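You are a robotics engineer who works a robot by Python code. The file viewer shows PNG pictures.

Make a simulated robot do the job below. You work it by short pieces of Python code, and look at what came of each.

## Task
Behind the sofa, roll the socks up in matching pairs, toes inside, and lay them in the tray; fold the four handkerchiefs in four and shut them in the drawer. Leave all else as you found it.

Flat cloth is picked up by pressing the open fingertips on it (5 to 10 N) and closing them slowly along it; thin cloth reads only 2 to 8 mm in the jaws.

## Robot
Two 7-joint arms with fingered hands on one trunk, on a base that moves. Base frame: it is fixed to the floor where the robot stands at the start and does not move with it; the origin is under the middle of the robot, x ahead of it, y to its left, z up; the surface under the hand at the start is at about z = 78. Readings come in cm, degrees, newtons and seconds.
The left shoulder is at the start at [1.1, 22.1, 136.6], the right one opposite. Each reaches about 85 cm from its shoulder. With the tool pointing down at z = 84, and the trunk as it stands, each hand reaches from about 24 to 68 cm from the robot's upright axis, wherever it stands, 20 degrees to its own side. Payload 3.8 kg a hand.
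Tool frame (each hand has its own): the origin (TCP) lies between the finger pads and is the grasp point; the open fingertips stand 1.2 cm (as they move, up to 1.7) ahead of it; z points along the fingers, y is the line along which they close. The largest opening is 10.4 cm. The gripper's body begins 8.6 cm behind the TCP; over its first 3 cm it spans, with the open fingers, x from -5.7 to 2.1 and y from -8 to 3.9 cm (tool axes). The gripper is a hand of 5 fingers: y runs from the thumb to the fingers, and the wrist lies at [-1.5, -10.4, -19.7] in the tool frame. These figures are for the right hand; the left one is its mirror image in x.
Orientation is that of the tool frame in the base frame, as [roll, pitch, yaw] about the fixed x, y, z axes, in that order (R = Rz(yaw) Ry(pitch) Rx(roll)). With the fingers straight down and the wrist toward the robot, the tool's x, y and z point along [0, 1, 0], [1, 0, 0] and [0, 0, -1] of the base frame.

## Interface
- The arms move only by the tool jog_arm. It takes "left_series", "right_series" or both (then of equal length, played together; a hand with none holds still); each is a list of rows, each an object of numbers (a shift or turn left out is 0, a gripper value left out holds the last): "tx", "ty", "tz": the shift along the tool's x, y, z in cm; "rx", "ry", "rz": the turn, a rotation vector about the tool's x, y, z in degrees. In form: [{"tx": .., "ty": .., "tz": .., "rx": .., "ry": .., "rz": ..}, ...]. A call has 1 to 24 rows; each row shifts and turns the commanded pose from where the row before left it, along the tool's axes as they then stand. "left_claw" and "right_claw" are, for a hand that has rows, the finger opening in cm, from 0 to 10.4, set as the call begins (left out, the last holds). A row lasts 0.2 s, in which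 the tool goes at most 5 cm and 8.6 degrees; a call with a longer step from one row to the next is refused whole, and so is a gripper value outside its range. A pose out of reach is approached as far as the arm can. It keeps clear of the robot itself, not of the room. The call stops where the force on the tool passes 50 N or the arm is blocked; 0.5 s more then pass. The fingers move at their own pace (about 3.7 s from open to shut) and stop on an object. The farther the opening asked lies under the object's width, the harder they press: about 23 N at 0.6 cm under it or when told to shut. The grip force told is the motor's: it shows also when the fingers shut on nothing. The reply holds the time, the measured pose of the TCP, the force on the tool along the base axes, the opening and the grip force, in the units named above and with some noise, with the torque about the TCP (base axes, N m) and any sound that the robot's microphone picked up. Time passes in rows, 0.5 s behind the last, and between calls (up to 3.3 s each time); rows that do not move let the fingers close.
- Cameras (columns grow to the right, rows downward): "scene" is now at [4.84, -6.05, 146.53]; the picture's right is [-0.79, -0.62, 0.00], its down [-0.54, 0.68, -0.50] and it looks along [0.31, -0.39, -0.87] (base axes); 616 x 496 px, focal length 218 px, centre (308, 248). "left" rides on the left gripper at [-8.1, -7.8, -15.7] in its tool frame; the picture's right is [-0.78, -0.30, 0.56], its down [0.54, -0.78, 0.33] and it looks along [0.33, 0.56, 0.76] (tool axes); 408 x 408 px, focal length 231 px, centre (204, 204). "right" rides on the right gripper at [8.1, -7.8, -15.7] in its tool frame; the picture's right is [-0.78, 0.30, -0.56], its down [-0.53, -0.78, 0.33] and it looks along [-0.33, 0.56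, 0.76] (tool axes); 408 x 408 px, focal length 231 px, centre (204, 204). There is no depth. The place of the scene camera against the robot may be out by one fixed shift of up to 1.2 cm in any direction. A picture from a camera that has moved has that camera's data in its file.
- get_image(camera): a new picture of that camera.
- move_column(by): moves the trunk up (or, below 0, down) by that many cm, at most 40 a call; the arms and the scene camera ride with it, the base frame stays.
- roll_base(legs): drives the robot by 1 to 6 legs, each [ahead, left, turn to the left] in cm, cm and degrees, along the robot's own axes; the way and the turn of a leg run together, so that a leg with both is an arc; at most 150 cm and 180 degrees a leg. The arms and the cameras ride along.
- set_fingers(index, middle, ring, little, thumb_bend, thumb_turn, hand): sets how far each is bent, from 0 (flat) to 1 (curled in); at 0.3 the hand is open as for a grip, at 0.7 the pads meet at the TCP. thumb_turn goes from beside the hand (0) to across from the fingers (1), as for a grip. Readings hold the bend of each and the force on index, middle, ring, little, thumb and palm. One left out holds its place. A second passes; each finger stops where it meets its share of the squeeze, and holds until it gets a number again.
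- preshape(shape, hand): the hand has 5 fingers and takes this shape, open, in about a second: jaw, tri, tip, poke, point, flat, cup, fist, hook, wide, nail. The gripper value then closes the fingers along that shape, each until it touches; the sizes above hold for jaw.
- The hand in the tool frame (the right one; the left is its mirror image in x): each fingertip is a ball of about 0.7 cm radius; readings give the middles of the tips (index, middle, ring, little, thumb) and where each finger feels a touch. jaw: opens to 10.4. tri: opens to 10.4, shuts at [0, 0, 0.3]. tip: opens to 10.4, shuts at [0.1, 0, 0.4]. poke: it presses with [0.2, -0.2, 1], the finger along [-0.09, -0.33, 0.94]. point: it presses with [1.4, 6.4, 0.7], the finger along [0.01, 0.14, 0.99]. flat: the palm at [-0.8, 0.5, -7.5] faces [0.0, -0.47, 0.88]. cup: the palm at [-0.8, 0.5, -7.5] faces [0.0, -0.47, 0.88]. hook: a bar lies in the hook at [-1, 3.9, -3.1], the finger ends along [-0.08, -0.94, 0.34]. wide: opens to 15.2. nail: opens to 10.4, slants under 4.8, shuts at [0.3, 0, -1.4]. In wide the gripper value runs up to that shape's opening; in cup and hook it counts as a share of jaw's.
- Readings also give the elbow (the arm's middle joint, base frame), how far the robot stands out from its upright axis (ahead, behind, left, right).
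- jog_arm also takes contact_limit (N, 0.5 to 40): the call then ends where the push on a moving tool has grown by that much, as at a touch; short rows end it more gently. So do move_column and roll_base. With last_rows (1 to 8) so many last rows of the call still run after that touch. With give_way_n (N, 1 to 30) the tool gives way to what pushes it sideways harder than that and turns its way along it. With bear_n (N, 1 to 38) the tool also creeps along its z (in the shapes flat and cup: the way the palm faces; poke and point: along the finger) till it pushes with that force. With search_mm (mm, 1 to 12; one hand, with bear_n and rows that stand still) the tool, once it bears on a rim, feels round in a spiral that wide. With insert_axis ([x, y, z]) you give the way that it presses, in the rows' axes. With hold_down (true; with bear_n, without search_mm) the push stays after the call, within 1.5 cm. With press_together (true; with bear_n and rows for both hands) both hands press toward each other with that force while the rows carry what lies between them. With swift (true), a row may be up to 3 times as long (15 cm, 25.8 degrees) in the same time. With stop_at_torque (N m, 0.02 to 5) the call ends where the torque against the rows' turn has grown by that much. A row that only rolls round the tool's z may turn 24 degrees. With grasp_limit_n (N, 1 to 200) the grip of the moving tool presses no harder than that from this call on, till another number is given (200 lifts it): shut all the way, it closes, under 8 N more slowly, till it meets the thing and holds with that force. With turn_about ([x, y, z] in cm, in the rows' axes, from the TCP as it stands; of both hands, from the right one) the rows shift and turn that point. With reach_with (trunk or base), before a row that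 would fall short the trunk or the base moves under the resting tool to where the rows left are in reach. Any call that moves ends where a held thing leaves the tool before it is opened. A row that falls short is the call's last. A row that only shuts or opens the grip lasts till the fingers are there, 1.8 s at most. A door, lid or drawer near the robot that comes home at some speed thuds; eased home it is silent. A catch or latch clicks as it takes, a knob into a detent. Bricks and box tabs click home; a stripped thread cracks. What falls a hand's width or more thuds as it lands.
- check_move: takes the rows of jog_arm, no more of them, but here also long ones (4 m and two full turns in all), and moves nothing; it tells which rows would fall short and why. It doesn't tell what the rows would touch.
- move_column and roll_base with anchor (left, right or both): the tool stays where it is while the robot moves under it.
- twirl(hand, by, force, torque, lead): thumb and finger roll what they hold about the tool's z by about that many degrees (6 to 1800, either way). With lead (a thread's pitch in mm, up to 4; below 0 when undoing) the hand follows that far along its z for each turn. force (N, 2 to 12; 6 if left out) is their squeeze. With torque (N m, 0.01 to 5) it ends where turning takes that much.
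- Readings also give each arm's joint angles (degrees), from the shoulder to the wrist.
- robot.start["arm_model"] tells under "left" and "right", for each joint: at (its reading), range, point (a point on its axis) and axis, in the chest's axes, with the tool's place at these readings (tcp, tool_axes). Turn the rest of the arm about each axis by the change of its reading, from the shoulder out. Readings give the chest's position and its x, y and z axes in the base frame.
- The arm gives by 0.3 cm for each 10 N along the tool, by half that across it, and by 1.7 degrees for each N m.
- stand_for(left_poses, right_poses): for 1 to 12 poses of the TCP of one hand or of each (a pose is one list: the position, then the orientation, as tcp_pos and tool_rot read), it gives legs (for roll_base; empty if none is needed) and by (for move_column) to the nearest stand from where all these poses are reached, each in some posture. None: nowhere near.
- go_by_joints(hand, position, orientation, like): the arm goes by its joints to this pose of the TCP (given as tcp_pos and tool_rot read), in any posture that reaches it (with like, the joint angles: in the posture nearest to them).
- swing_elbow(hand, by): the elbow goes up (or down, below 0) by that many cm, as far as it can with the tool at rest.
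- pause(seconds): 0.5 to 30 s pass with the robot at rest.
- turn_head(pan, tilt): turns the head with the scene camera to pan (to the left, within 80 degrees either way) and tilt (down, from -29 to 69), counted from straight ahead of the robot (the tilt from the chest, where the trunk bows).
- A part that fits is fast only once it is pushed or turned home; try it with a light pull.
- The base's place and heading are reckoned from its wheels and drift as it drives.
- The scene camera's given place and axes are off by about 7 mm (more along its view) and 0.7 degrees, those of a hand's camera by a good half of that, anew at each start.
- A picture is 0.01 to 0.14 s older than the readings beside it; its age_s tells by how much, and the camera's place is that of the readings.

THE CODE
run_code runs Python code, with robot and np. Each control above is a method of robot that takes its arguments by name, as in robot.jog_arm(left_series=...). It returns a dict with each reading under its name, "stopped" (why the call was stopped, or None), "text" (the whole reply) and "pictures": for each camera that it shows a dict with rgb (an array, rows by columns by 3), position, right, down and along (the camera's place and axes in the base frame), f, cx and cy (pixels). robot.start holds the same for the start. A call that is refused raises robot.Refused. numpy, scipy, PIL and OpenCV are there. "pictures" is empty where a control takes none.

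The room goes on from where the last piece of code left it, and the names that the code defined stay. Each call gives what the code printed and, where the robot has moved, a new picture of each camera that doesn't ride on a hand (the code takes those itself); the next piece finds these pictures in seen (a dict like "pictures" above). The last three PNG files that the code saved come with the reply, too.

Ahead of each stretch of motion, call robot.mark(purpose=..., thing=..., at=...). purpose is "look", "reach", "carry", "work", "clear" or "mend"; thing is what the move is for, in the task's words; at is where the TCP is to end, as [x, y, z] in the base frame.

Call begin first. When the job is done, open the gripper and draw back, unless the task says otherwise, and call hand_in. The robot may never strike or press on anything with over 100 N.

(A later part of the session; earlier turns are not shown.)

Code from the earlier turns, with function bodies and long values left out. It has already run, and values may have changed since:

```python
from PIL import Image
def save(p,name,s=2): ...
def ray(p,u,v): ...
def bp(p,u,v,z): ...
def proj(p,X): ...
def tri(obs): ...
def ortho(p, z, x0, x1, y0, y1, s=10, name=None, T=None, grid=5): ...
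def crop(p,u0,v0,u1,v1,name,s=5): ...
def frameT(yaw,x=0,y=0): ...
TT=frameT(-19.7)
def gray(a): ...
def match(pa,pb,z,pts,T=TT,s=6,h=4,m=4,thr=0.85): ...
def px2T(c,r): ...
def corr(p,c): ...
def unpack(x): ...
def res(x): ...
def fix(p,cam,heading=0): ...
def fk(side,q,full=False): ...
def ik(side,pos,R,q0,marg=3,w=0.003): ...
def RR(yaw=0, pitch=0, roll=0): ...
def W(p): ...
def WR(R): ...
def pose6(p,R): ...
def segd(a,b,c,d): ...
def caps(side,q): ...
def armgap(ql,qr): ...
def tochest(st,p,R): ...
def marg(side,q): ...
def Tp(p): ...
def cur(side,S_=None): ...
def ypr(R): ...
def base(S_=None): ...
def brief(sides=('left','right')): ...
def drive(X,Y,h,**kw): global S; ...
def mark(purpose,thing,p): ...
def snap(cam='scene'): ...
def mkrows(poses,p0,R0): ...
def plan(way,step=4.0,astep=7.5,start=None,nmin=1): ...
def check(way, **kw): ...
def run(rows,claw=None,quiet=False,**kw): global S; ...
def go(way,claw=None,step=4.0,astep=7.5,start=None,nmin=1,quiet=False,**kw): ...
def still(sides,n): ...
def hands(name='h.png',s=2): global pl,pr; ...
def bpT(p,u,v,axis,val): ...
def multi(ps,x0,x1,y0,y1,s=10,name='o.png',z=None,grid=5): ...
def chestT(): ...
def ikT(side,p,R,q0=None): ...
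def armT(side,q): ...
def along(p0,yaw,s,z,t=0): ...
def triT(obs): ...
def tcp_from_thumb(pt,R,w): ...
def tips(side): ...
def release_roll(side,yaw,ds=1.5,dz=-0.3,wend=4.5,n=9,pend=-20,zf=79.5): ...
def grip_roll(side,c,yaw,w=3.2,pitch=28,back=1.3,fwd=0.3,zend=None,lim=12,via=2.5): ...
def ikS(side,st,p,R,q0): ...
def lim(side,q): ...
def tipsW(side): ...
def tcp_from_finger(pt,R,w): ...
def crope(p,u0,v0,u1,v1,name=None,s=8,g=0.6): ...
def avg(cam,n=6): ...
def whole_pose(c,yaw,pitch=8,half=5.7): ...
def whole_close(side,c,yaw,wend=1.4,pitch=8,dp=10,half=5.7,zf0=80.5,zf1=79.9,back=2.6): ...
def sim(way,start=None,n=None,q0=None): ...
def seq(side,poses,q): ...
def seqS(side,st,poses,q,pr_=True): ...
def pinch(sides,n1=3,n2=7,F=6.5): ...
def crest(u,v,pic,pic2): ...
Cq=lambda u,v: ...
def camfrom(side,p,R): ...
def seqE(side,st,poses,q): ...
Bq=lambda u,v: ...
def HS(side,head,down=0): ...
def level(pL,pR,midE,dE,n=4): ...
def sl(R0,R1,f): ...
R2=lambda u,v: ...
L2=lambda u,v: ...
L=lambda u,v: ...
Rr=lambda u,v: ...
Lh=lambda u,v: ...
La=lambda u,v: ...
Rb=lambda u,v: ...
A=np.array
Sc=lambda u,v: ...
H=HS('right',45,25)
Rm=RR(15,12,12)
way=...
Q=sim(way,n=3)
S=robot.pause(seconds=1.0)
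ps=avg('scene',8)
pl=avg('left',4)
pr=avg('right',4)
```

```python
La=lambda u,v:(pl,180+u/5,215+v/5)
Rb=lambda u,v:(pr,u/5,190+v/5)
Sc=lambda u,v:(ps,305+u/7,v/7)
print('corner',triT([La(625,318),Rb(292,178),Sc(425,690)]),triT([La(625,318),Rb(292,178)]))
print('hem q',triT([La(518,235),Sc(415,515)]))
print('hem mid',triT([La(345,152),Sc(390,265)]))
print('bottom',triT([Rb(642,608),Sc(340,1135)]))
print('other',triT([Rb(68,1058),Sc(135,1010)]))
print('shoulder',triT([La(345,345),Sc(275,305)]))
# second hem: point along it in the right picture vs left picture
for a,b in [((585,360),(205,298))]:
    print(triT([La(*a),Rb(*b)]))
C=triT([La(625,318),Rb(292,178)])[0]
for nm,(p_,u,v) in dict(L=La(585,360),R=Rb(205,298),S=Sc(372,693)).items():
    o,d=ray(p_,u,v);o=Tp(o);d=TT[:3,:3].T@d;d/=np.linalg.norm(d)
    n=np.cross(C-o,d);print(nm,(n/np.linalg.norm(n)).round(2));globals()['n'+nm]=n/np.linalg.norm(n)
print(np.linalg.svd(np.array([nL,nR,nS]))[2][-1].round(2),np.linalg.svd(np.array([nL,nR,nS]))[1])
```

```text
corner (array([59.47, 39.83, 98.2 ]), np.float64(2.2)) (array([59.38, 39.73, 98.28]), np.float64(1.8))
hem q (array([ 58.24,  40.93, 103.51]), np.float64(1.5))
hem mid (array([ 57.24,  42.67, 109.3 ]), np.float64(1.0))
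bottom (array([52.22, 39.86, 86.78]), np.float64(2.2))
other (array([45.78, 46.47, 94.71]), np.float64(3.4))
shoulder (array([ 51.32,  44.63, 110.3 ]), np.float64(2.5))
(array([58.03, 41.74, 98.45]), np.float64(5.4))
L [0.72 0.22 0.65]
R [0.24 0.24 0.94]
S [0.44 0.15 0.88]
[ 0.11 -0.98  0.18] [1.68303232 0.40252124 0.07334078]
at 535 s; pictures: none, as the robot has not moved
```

```python
qR=A(S['right_joint angles']);qL=A(S['left_joint angles'])
G=A([58.9,41.7,99.45])
for hd in (55,65,75,85):
    Hh=HS('right',hd,22);t=G-0.35*Hh[:,2]-0.2*Hh[:,0]
    q=seq('right',[(t-7*Hh[:,2],Hh),(t,Hh)],qR);print('gap',armgap(qL,q))
```

```text
right [ 54.9  36.1 102. ] [-35.   0.  68.] e 0.0 [ 38  14 -32 105   2 -55 103] 37j2 elbow [13.  8. 93.]
  right [58.7 41.4 99.4] [-35.   0.  68.] e 0.0 [ 43   5 -36  90  -5 -49 106] 28j2 elbow [15. 13. 94.]
gap 5.953944355478422
  right [ 56.   35.5 102. ] [-25.  -0.  68.] e 0.0 [ 43  20 -32 100  21 -47  92] 43j2 elbow [14.  5. 95.]
  right [58.7 41.3 99.4] [-25.  -0.  68.] e 0.0 [ 46  10 -36  87  13 -42  94] 33j2 elbow [16. 11. 95.]
gap 7.447142295849764
  right [ 57.1  35.  102. ] [-15.  -0.  68.] e 0.01 [ 46  21 -30  92  43 -43  71] 44j2 elbow [15.  5. 96.]
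  right [58.8 41.3 99.4] [-15.  -0.  68.] e 0.0 [ 48  11 -33  82  35 -39  72] 34j2 elbow [17. 10. 96.]
gap 8.913045110130154
  right [ 58.3  34.8 102. ] [-5. -0. 68.] e 0.01 [ 47  10 -17  81  57 -53  43] 33j2 elbow [17.  9. 96.]
  right [58.9 41.3 99.4] [-5. -0. 68.] e 0.0 [ 48   4 -21  75  52 -46  43] 27j2 elbow [17. 13. 96.]
gap 10.319221995046206
at 535 s; pictures: none, as the robot has not moved
```

```python
Hh=HS('right',75,22);t=G-0.35*Hh[:,2]-0.2*Hh[:,0]
mark('reach','yellow handkerchief',t)
way={'right':[(A([53.5,30,100]),HS('right',64,23)),(t-5.5*Hh[:,2],Hh)]}
Q=sim(way,n=2)
go(way)
ps=avg('scene',4);pl=avg('left',3);pr=avg('right',3)
im=Image.fromarray(np.hstack([pl['rgb'],pr['rgb']]).astype('uint8'));im.resize((im.width*2,im.height*2),Image.LANCZOS).save('h.png')
crop(ps,305,0,445,170,'c.png',6)
```

```text
 0 r [49. 27. 97.] e0.0 23j4 [ 22  29 -26 121   2 -53 107] gap 17.2
 2 r [ 54.  30. 100.] e0.0 37j4 [ 37  31 -31 107  26 -44  93] gap 16.9
 4 r [ 57.  36. 101.] e0.0 47j2 [ 50  24 -38  90  43 -39  78] gap 13.3
 4 r [ 57.  36. 101.] e0.0 47j2 [ 50  24 -38  90  43 -39  78] gap 13.3
t 537.3 stopped: None base [-8.9 36.1 -0.1] chest [ -8.1  35.9 116.5] bow 7.3
  right [ 57.46  36.58 101.37] ypr [-15.   -0.1  67.8] F [ 0.5 -0.6  0. ] w 3.64 g 0.1 ff [0.0, 0.0, 0.1, 0.0, 0.1, 0.0] q [51, 24, -39, 90, 42, -38, 79]
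  ! right joints allow a turn about the tool's z of: [120.0, -20.0]
at 538 s; pictures: scene, h.png, c.png
```

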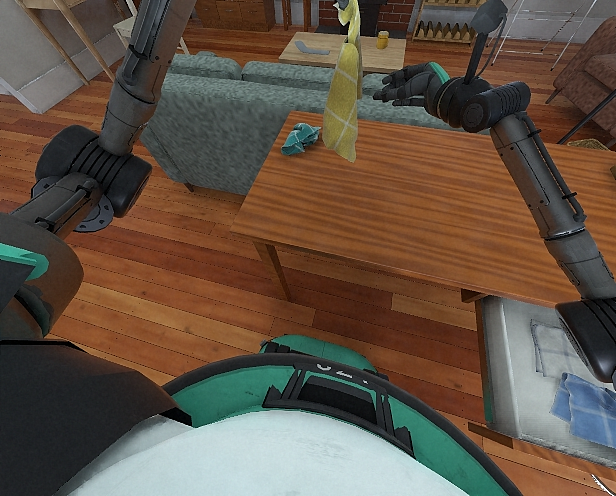

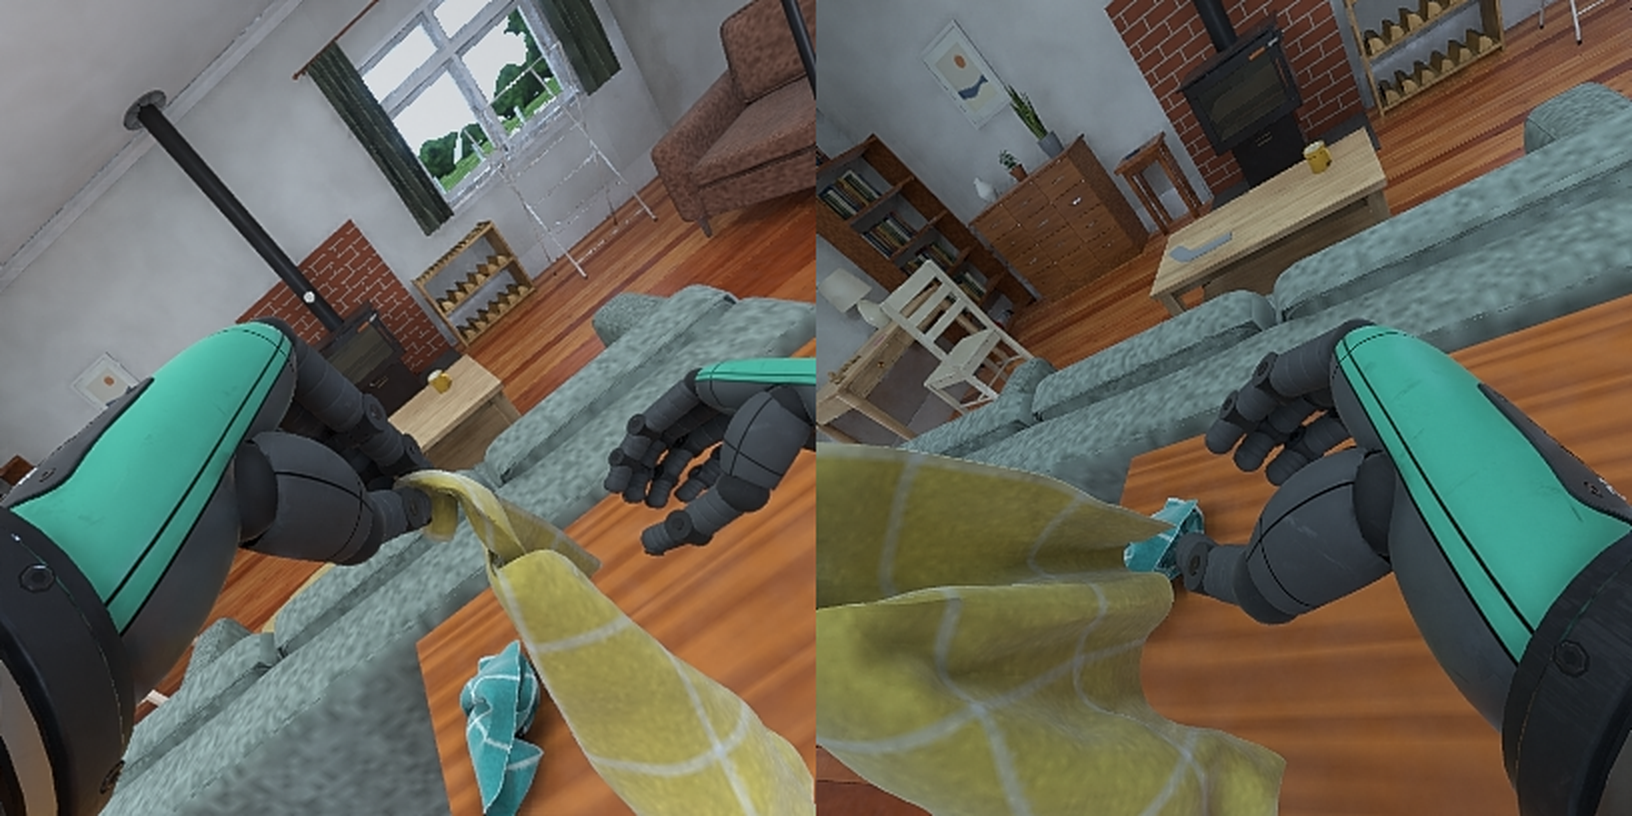

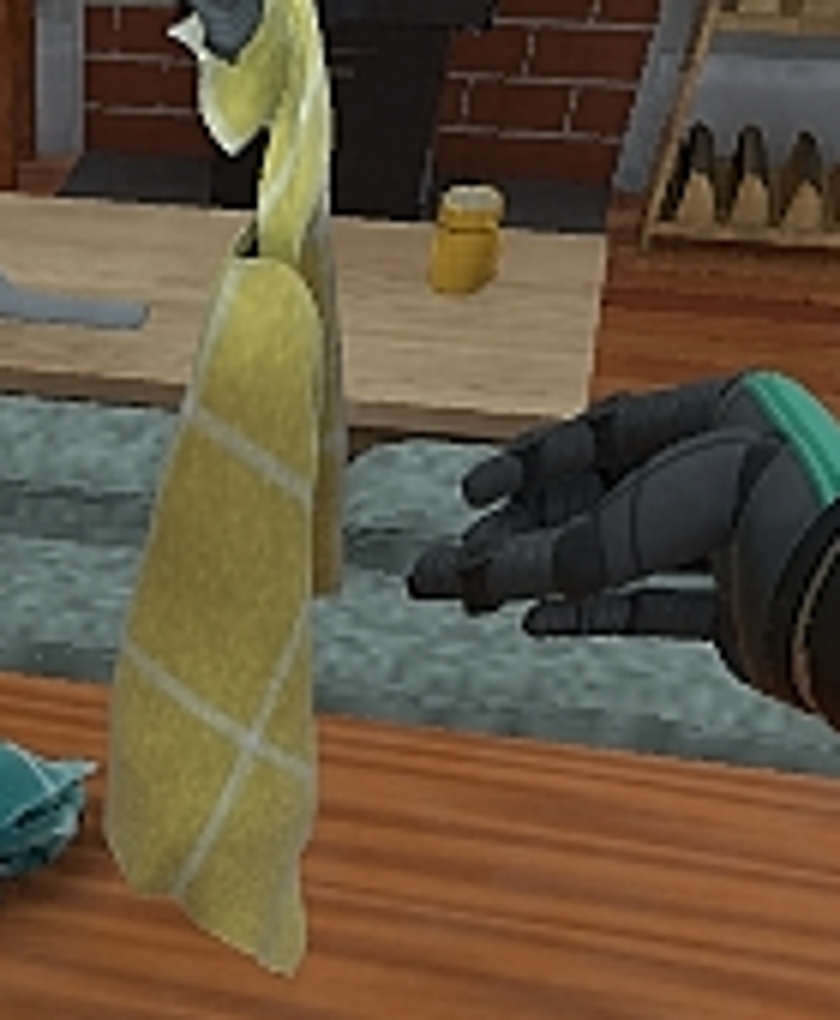

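```python
pl=avg('left',3);pr=avg('right',3);ps=avg('scene',4)
crop(pl,230,230,340,310,'a.png',9)
crop(pr,40,200,240,360,'b.png',5)
print(tips('right').round(1))
```

```text
[[ 60.   36.5 101.8]
 [ 59.9  35.9 100.2]
 [ 59.6  35.   98.9]
 [ 59.3  33.2  97.9]
 [ 55.1  37.5 101.3]]
at 538 s; pictures: a.png, b.png
```

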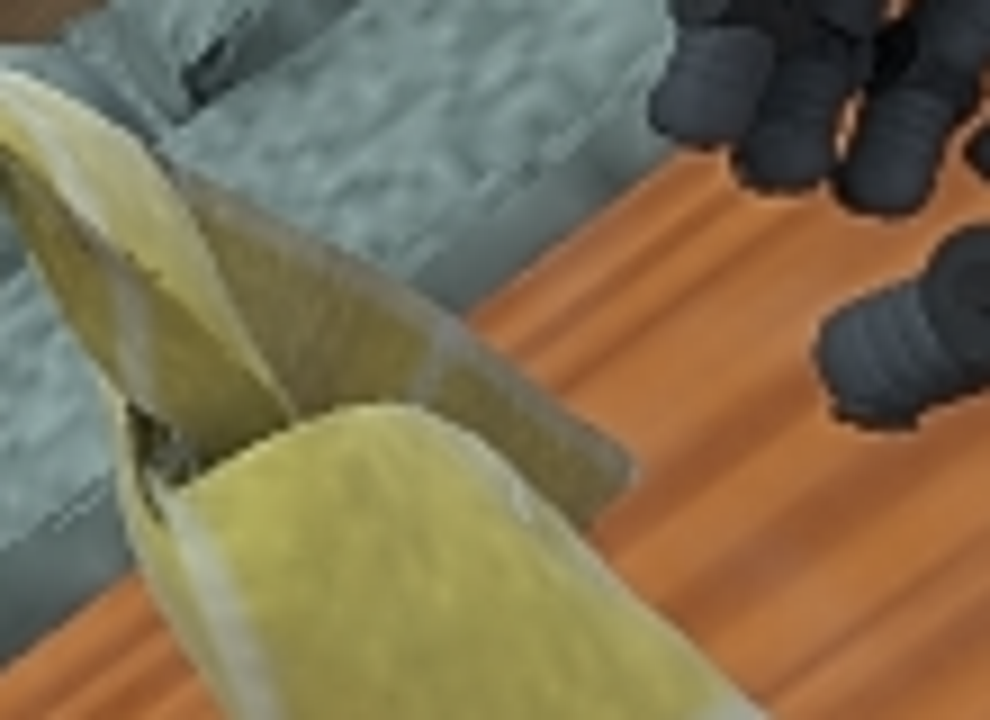

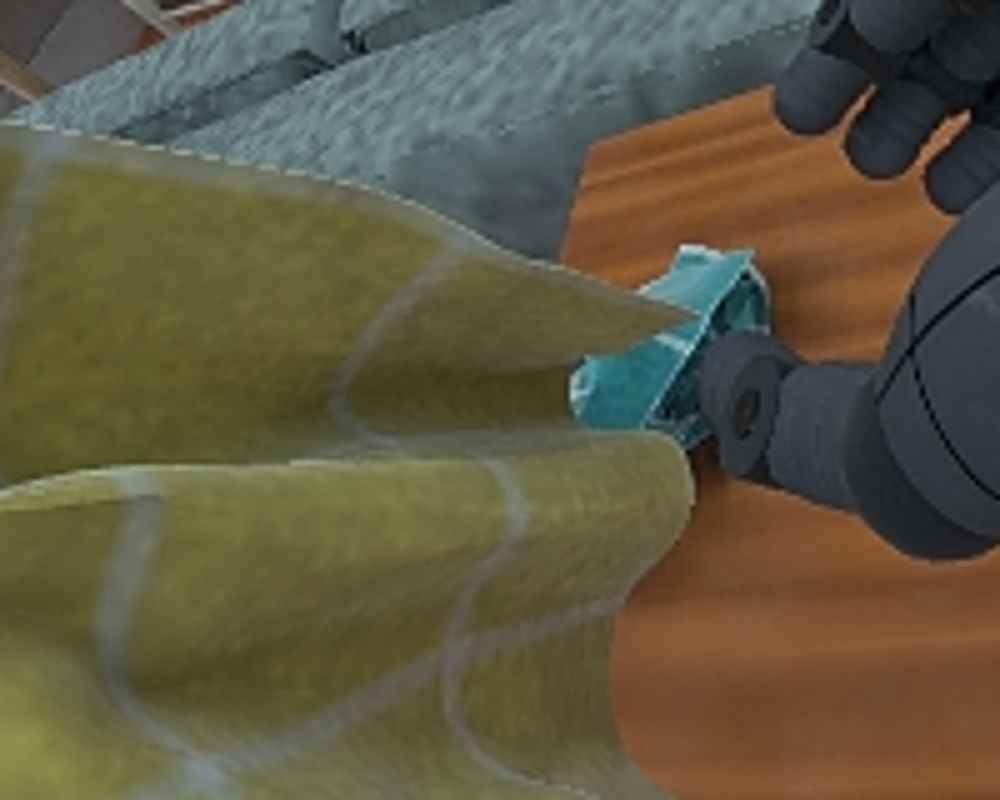

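```python
La=lambda u,v:(pl,230+u/9,230+v/9)
Rb=lambda u,v:(pr,40+u/5,200+v/5)
print('corner',triT([La(642,470),Rb(698,315)]))
print('hem q',triT([La(452,322),Rb(462,235)]))
print('hem mid',triT([La(175,165),Rb(55,130)]))
print('flute q',triT([La(520,497),Rb(505,475)]))
for z in (95,96,97,98): print(z,bpT(*Rb(690,480),2,z).round(1),bpT(*Rb(572,385),2,z).round(1))
for z in (101,102,103): print(z,bpT(*Rb(505,475),2,z).round(1),bpT(*Rb(335,400),2,z).round(1))
```

```text
corner (array([58.36, 40.57, 98.93]), np.float64(0.7))
hem q (array([ 57.17,  41.29, 104.3 ]), np.float64(0.9))
hem mid (array([ 55.74,  42.59, 109.93]), np.float64(1.2))
flute q (array([ 54.85,  41.79, 102.41]), np.float64(10.8))
95 [56.9 43.2 95. ] [59.9 47.4 95. ]
96 [56.4 42.4 96. ] [59.2 46.4 96. ]
97 [56.  41.6 97. ] [58.6 45.4 97. ]
98 [55.5 40.8 98. ] [58.  44.4 98. ]
101 [ 54.6  42.4 101. ] [ 56.9  47.7 101. ]
102 [ 54.1  41.3 102. ] [ 56.2  46.3 102. ]
103 [ 53.5  40.2 103. ] [ 55.5  44.8 103. ]
at 538 s; pictures: none, as the robot has not moved
```

```python
G=A([57.9,42.4,100.1]);t=G-0.35*Hh[:,2]-0.2*Hh[:,0]+0.5*Hh[:,1]
go({'right':[(t-3.2*Hh[:,2],Hh),(t,Hh)]},claw={'right':2.7},step=1.3)
pl=avg('left',2);pr=avg('right',2);ps=avg('scene',3)
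crop(pl,210,210,360,330,'a.png',7)
crop(pr,100,170,300,330,'b.png',5)
crop(ps,305,0,445,170,'c.png',5)
```

```text
t 539.7 stopped: None base [-8.9 36.1 -0.1] chest [ -8.1  35.9 116.5] bow 7.3
  right [ 58.27  41.85 100.06] ypr [-15.   -0.1  67.8] F [ 0.6 -0.8  0. ] w 2.75 g 0.2 ff [0.0, 0.0, 0.1, 0.0, 0.1, 0.0] q [52, 16, -41, 84, 35, -37, 82]
  ! right joints allow a turn about the tool's z of: [110.0, -90.0]
at 540 s; pictures: scene, a.png, b.png, c.png
```

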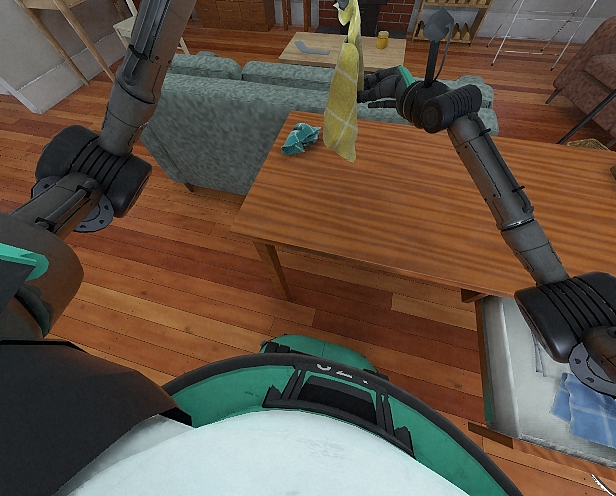

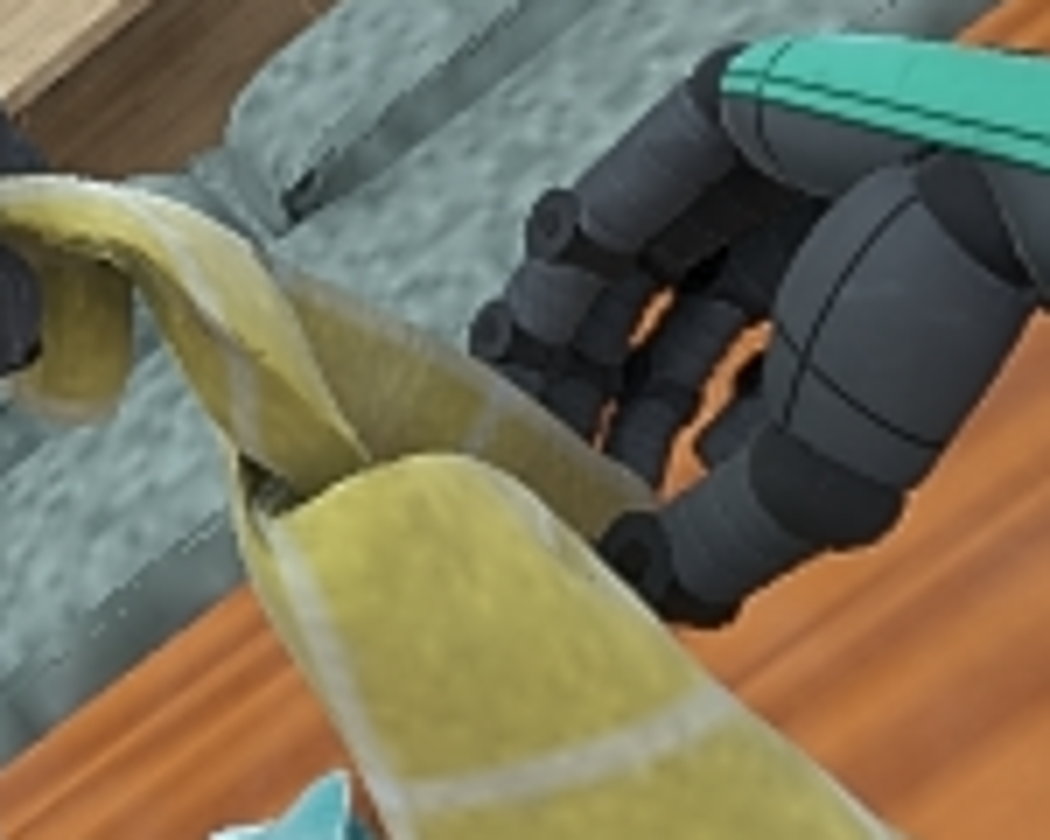

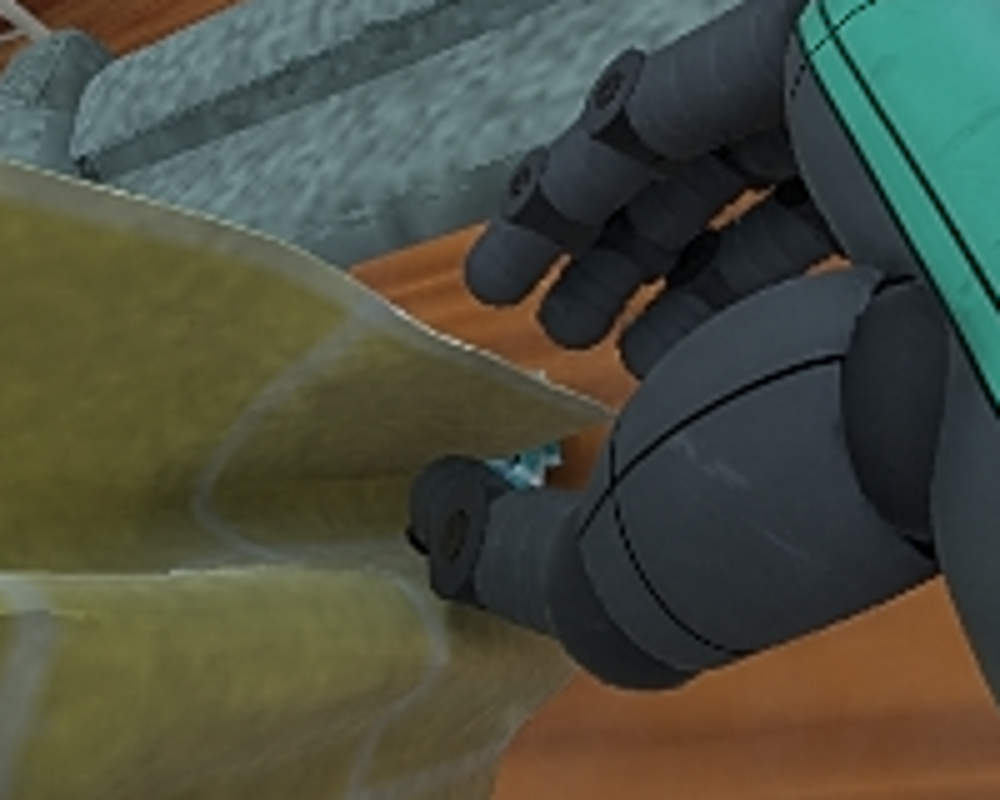

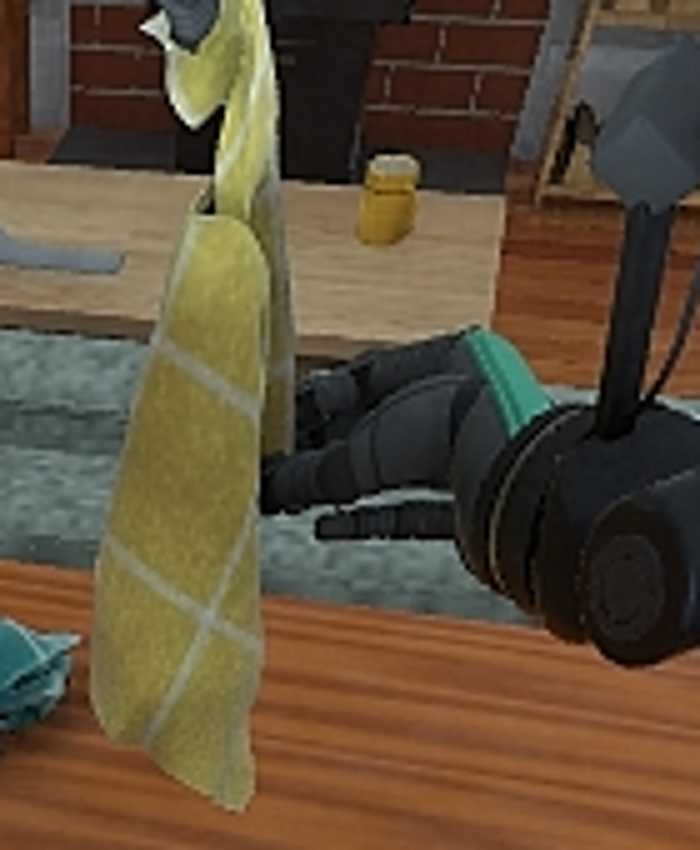

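```python
t2=t+0.55*Hh[:,2]-0.3*Hh[:,1]
rows=plan({'right':[(t2,Hh)]},nmin=2);rows['right']+=still(['right'],5)['right']
run(rows,claw={'right':0},grasp_limit_n=13)
print(S['right_fingertips'])
pl=avg('left',2);pr=avg('right',2)
crop(pl,210,210,360,330,'a.png',7)
crop(pr,100,170,300,330,'b.png',5)
pL,RL=cur('left');pR,RRr=cur('right');print(np.linalg.norm(pL-pR))
```

```text
t 542.0 stopped: None base [-8.9 36.1 -0.1] chest [ -8.1  35.9 116.5] bow 7.3
  right [58.1  42.39 99.85] ypr [-15.1   0.2  68.2] F [ 0.4 -0.7  0.1] w 0.0 g 7.4 ff [0.0, 0.1, 0.0, 0.0, 0.0, 0.1] q [52, 15, -41, 84, 33, -37, 82]
  ! right joints allow a turn about the tool's z of: [110.0, -90.0]
[[0.5, 0.4, 0.49], [-1.09, 0.19, 0.56], [-2.68, -0.09, 0.08], [-4.27, 0.24, -1.28], [0.08, -0.96, 0.48]]
17.361339234056814
at 543 s; pictures: scene, a.png, b.png
```

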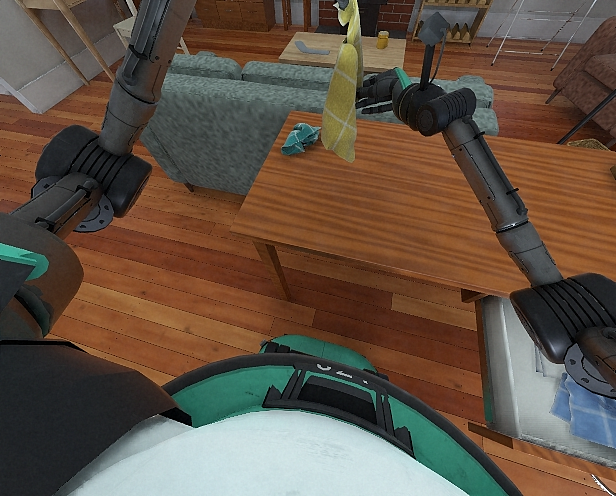

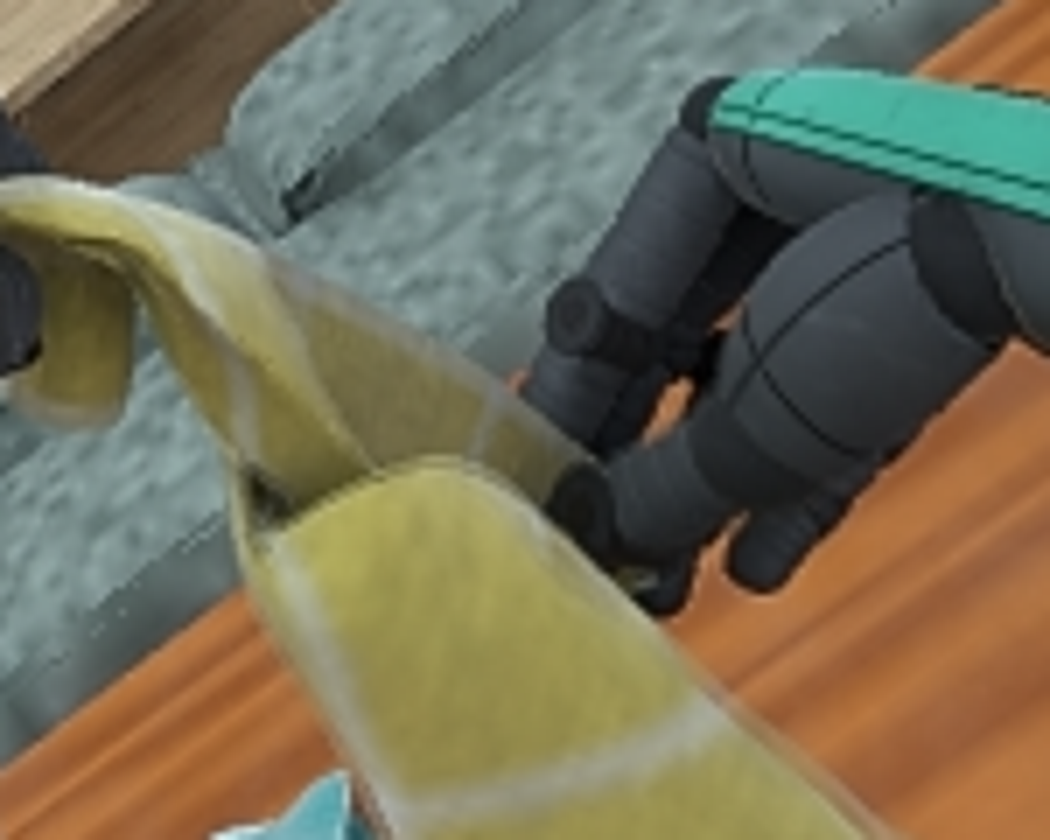

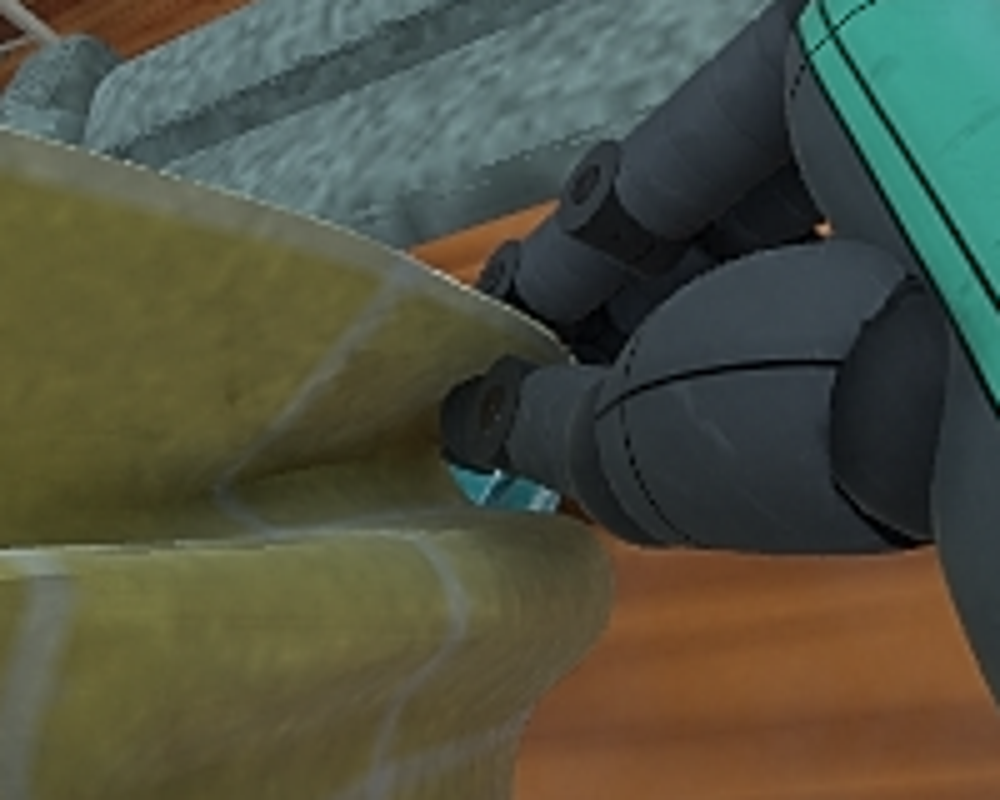

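```python
pL,RL=cur('left');pR,RRr=cur('right')
lv=level(pL,pR,(44,35,106),19.8,n=4)
RLe=RR(-21,25);RRe=RR(21,25)
way={'left':[(lv[i][0],sl(RL,RLe,(i+1)/4)) for i in range(4)],'right':[(lv[i][1],sl(RRr,RRe,(i+1)/4)) for i in range(4)]}
Q=sim(way,n=1)
```

```text
0 l [ 51.  45. 116.] e0.0 30j4 [ 67  34 -35 114  32 -76  34] r [ 57.  40. 100.] e0.0 43j2 [ 52  20 -42  89  34 -40  79] gap 9.0
 1 l [ 50.  46. 115.] e0.0 28j4 [ 66  35 -34 116  33 -77  34] r [ 56.  38. 100.] e0.0 48j2 [ 52  25 -43  94  36 -42  75] gap 10.0
 2 l [ 49.  46. 114.] e0.0 26j4 [ 64  36 -34 118  35 -78  34] r [ 54.  36. 100.] e0.0 46j4 [ 53  30 -44  98  37 -45  71] gap 11.0
 3 l [ 48.  46. 114.] e0.0 24j4 [ 63  38 -33 120  36 -78  34] r [ 53.  34. 101.] e0.0 41j4 [ 54  34 -45 103  37 -48  67] gap 12.1
 4 l [ 47.  46. 113.] e0.0 22j4 [ 61  39 -33 122  36 -78  34] r [ 52.  32. 101.] e0.0 37j4 [ 55  38 -45 107  38 -51  64] gap 12.1
 5 l [ 47.  46. 112.] e0.0 21j4 [ 59  40 -32 123  37 -77  34] r [ 50.  31. 102.] e0.0 32j4 [ 56  43 -46 112  39 -53  60] gap 11.5
 6 l [ 46.  46. 110.] e0.0 19j4 [ 57  41 -33 125  37 -77  35] r [ 49.  29. 103.] e0.0 28j4 [ 58  46 -46 116  40 -56  56] gap 11.0
 7 l [ 45.  46. 109.] e0.0 18j4 [ 55  42 -33 126  37 -76  35] r [ 47.  27. 104.] e0.0 24j4 [ 60  50 -47 120  40 -59  52] gap 10.5
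 8 l [ 45.  46. 108.] e0.0 17j4 [ 54  42 -33 127  36 -76  36] r [ 46.  26. 105.] e0.0 19j4 [ 61  53 -47 125  41 -62  49] gap 10.0
 9 l [ 44.  45. 106.] e0.0 16j4 [ 52  42 -35 128  35 -75  36] r [ 44.  25. 106.] e0.0 15j4 [ 63  55 -47 129  41 -66  45] gap 9.5
 9 l [ 44.  45. 106.] e0.0 16j4 [ 52  42 -35 128  35 -75  36] r [ 44.  25. 106.] e0.0 15j4 [ 63  55 -47 129  41 -66  45] gap 9.5
at 543 s; pictures: none, as the robot has not moved
```

```python
mark('work','yellow handkerchief',(44,44.9,106))
go(way,step=3,astep=6)
print(S['left_fingertips'],S['right_fingertips'])
ps=avg('scene',4);hands()
crop(ps,290,30,470,230,'c.png',5)
```

```text
t 546.4 stopped: None base [-8.9 36.1 -0.1] chest [ -8.1  35.9 116.5] bow 7.3
  left [ 43.92  44.84 105.99] ypr [-21.   24.8  -0.6] F [ 0.1 -2.3 -0.2] w 0.0 g 13.0 ff [0.0, 0.1, 0.0, 0.1, 0.0, 0.0] q [52, 42, -35, 128, 36, -75, 36]
  right [ 44.09  25.06 105.94] ypr [21.2 24.8  0.3] F [ 0.3  1.9 -0.1] w 0.0 g 13.3 ff [0.0, 0.0, 0.1, 0.1, 0.1, 0.1] q [65, 56, -48, 128, 42, -64, 45]
  ! left joints allow a turn about the tool's z of: [210.0, -60.0]
  ! right joints allow a turn about the tool's z of: [120.0, -210.0]
[[-0.58, 0.31, 0.36], [1.1, 0.02, 0.51], [2.69, -0.08, 0.05], [4.24, 0.21, -1.24], [0.18, -0.78, 0.28]] [[0.45, 0.5, 0.54], [-1.09, 0.19, 0.56], [-2.68, -0.09, 0.08], [-4.27, 0.24, -1.28], [-0.13, -0.63, 0.37]]
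at 548 s; pictures: scene, h.png, c.png
```

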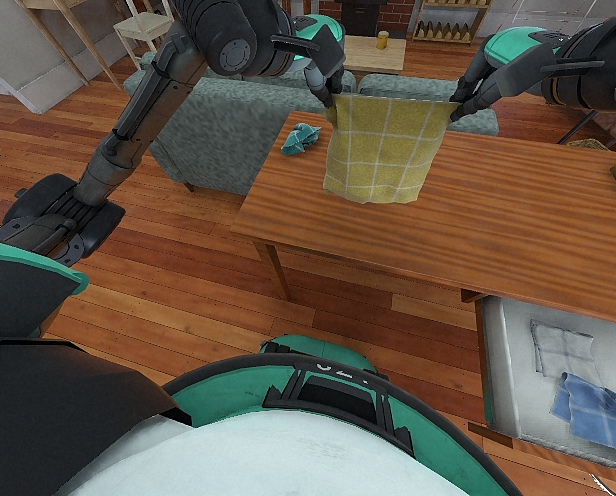

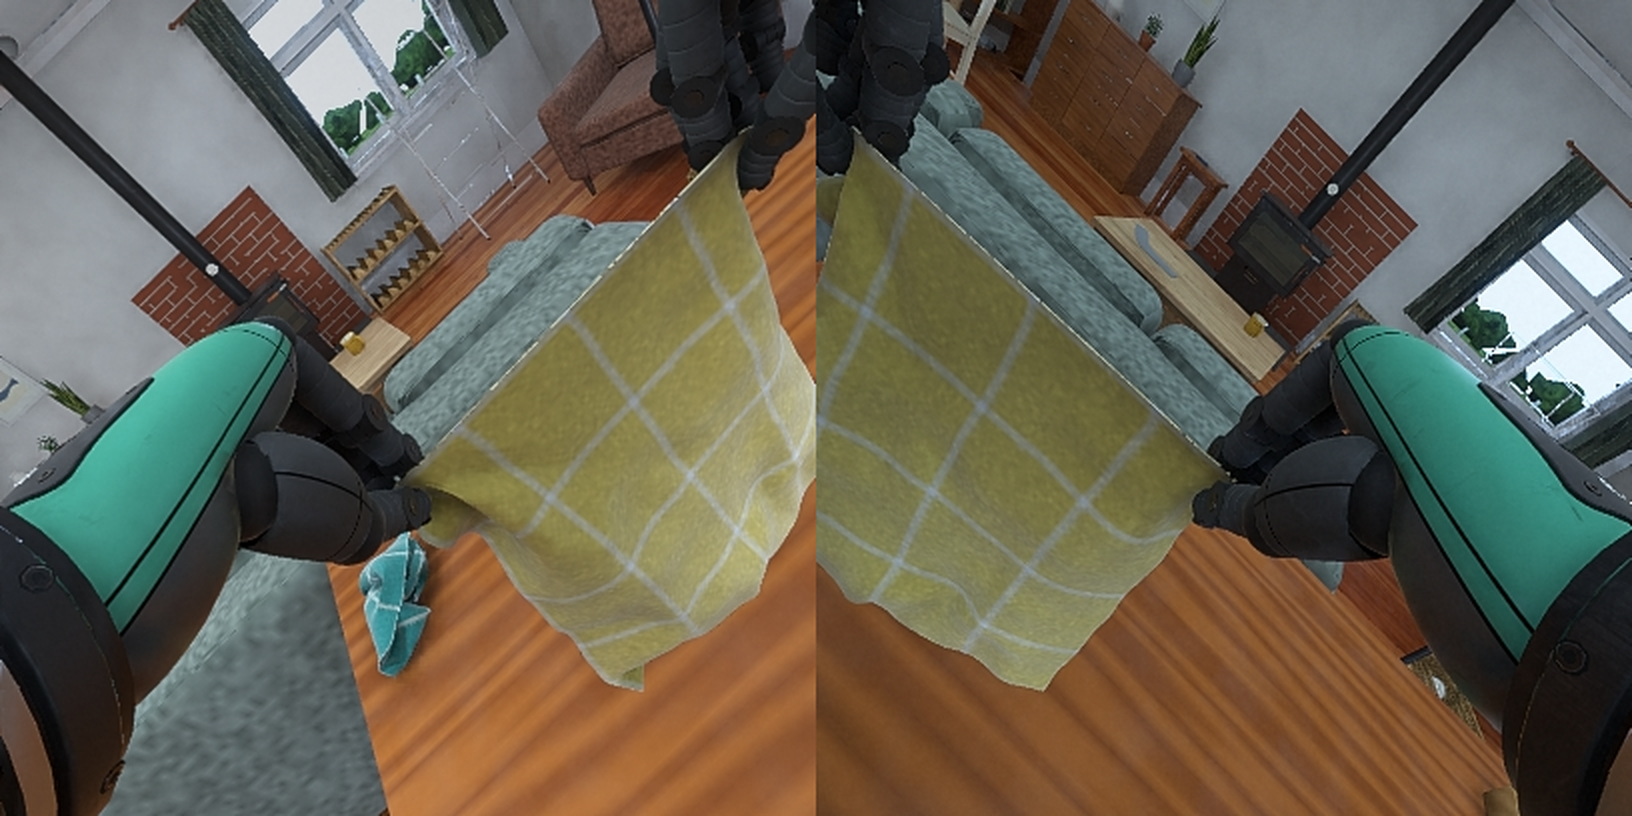

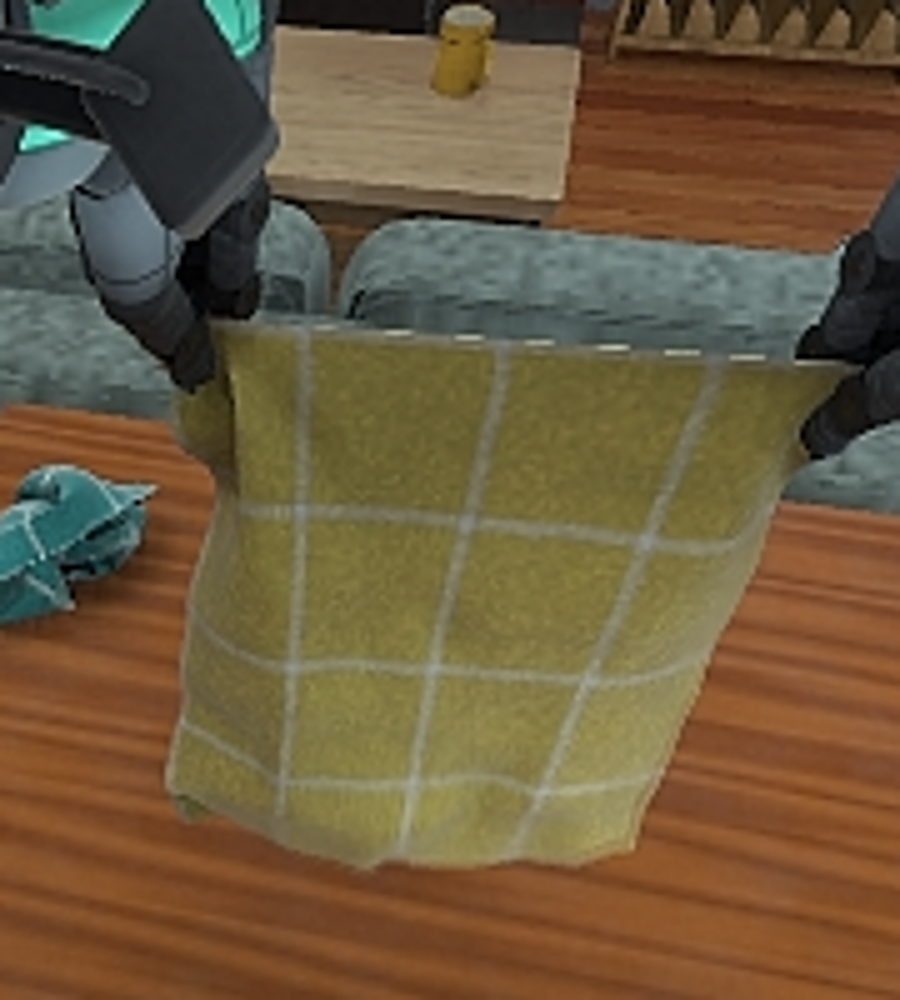

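```python
pl=avg('left',3);pr=avg('right',3);ps=avg('scene',6)
crop(pl,190,200,408,360,'a.png',5)
crop(pr,0,40,220,360,'b.png',4)
crop(ps,310,80,465,215,'c.png',7)
```

```text
at 548 s; pictures: a.png, b.png, c.png
```

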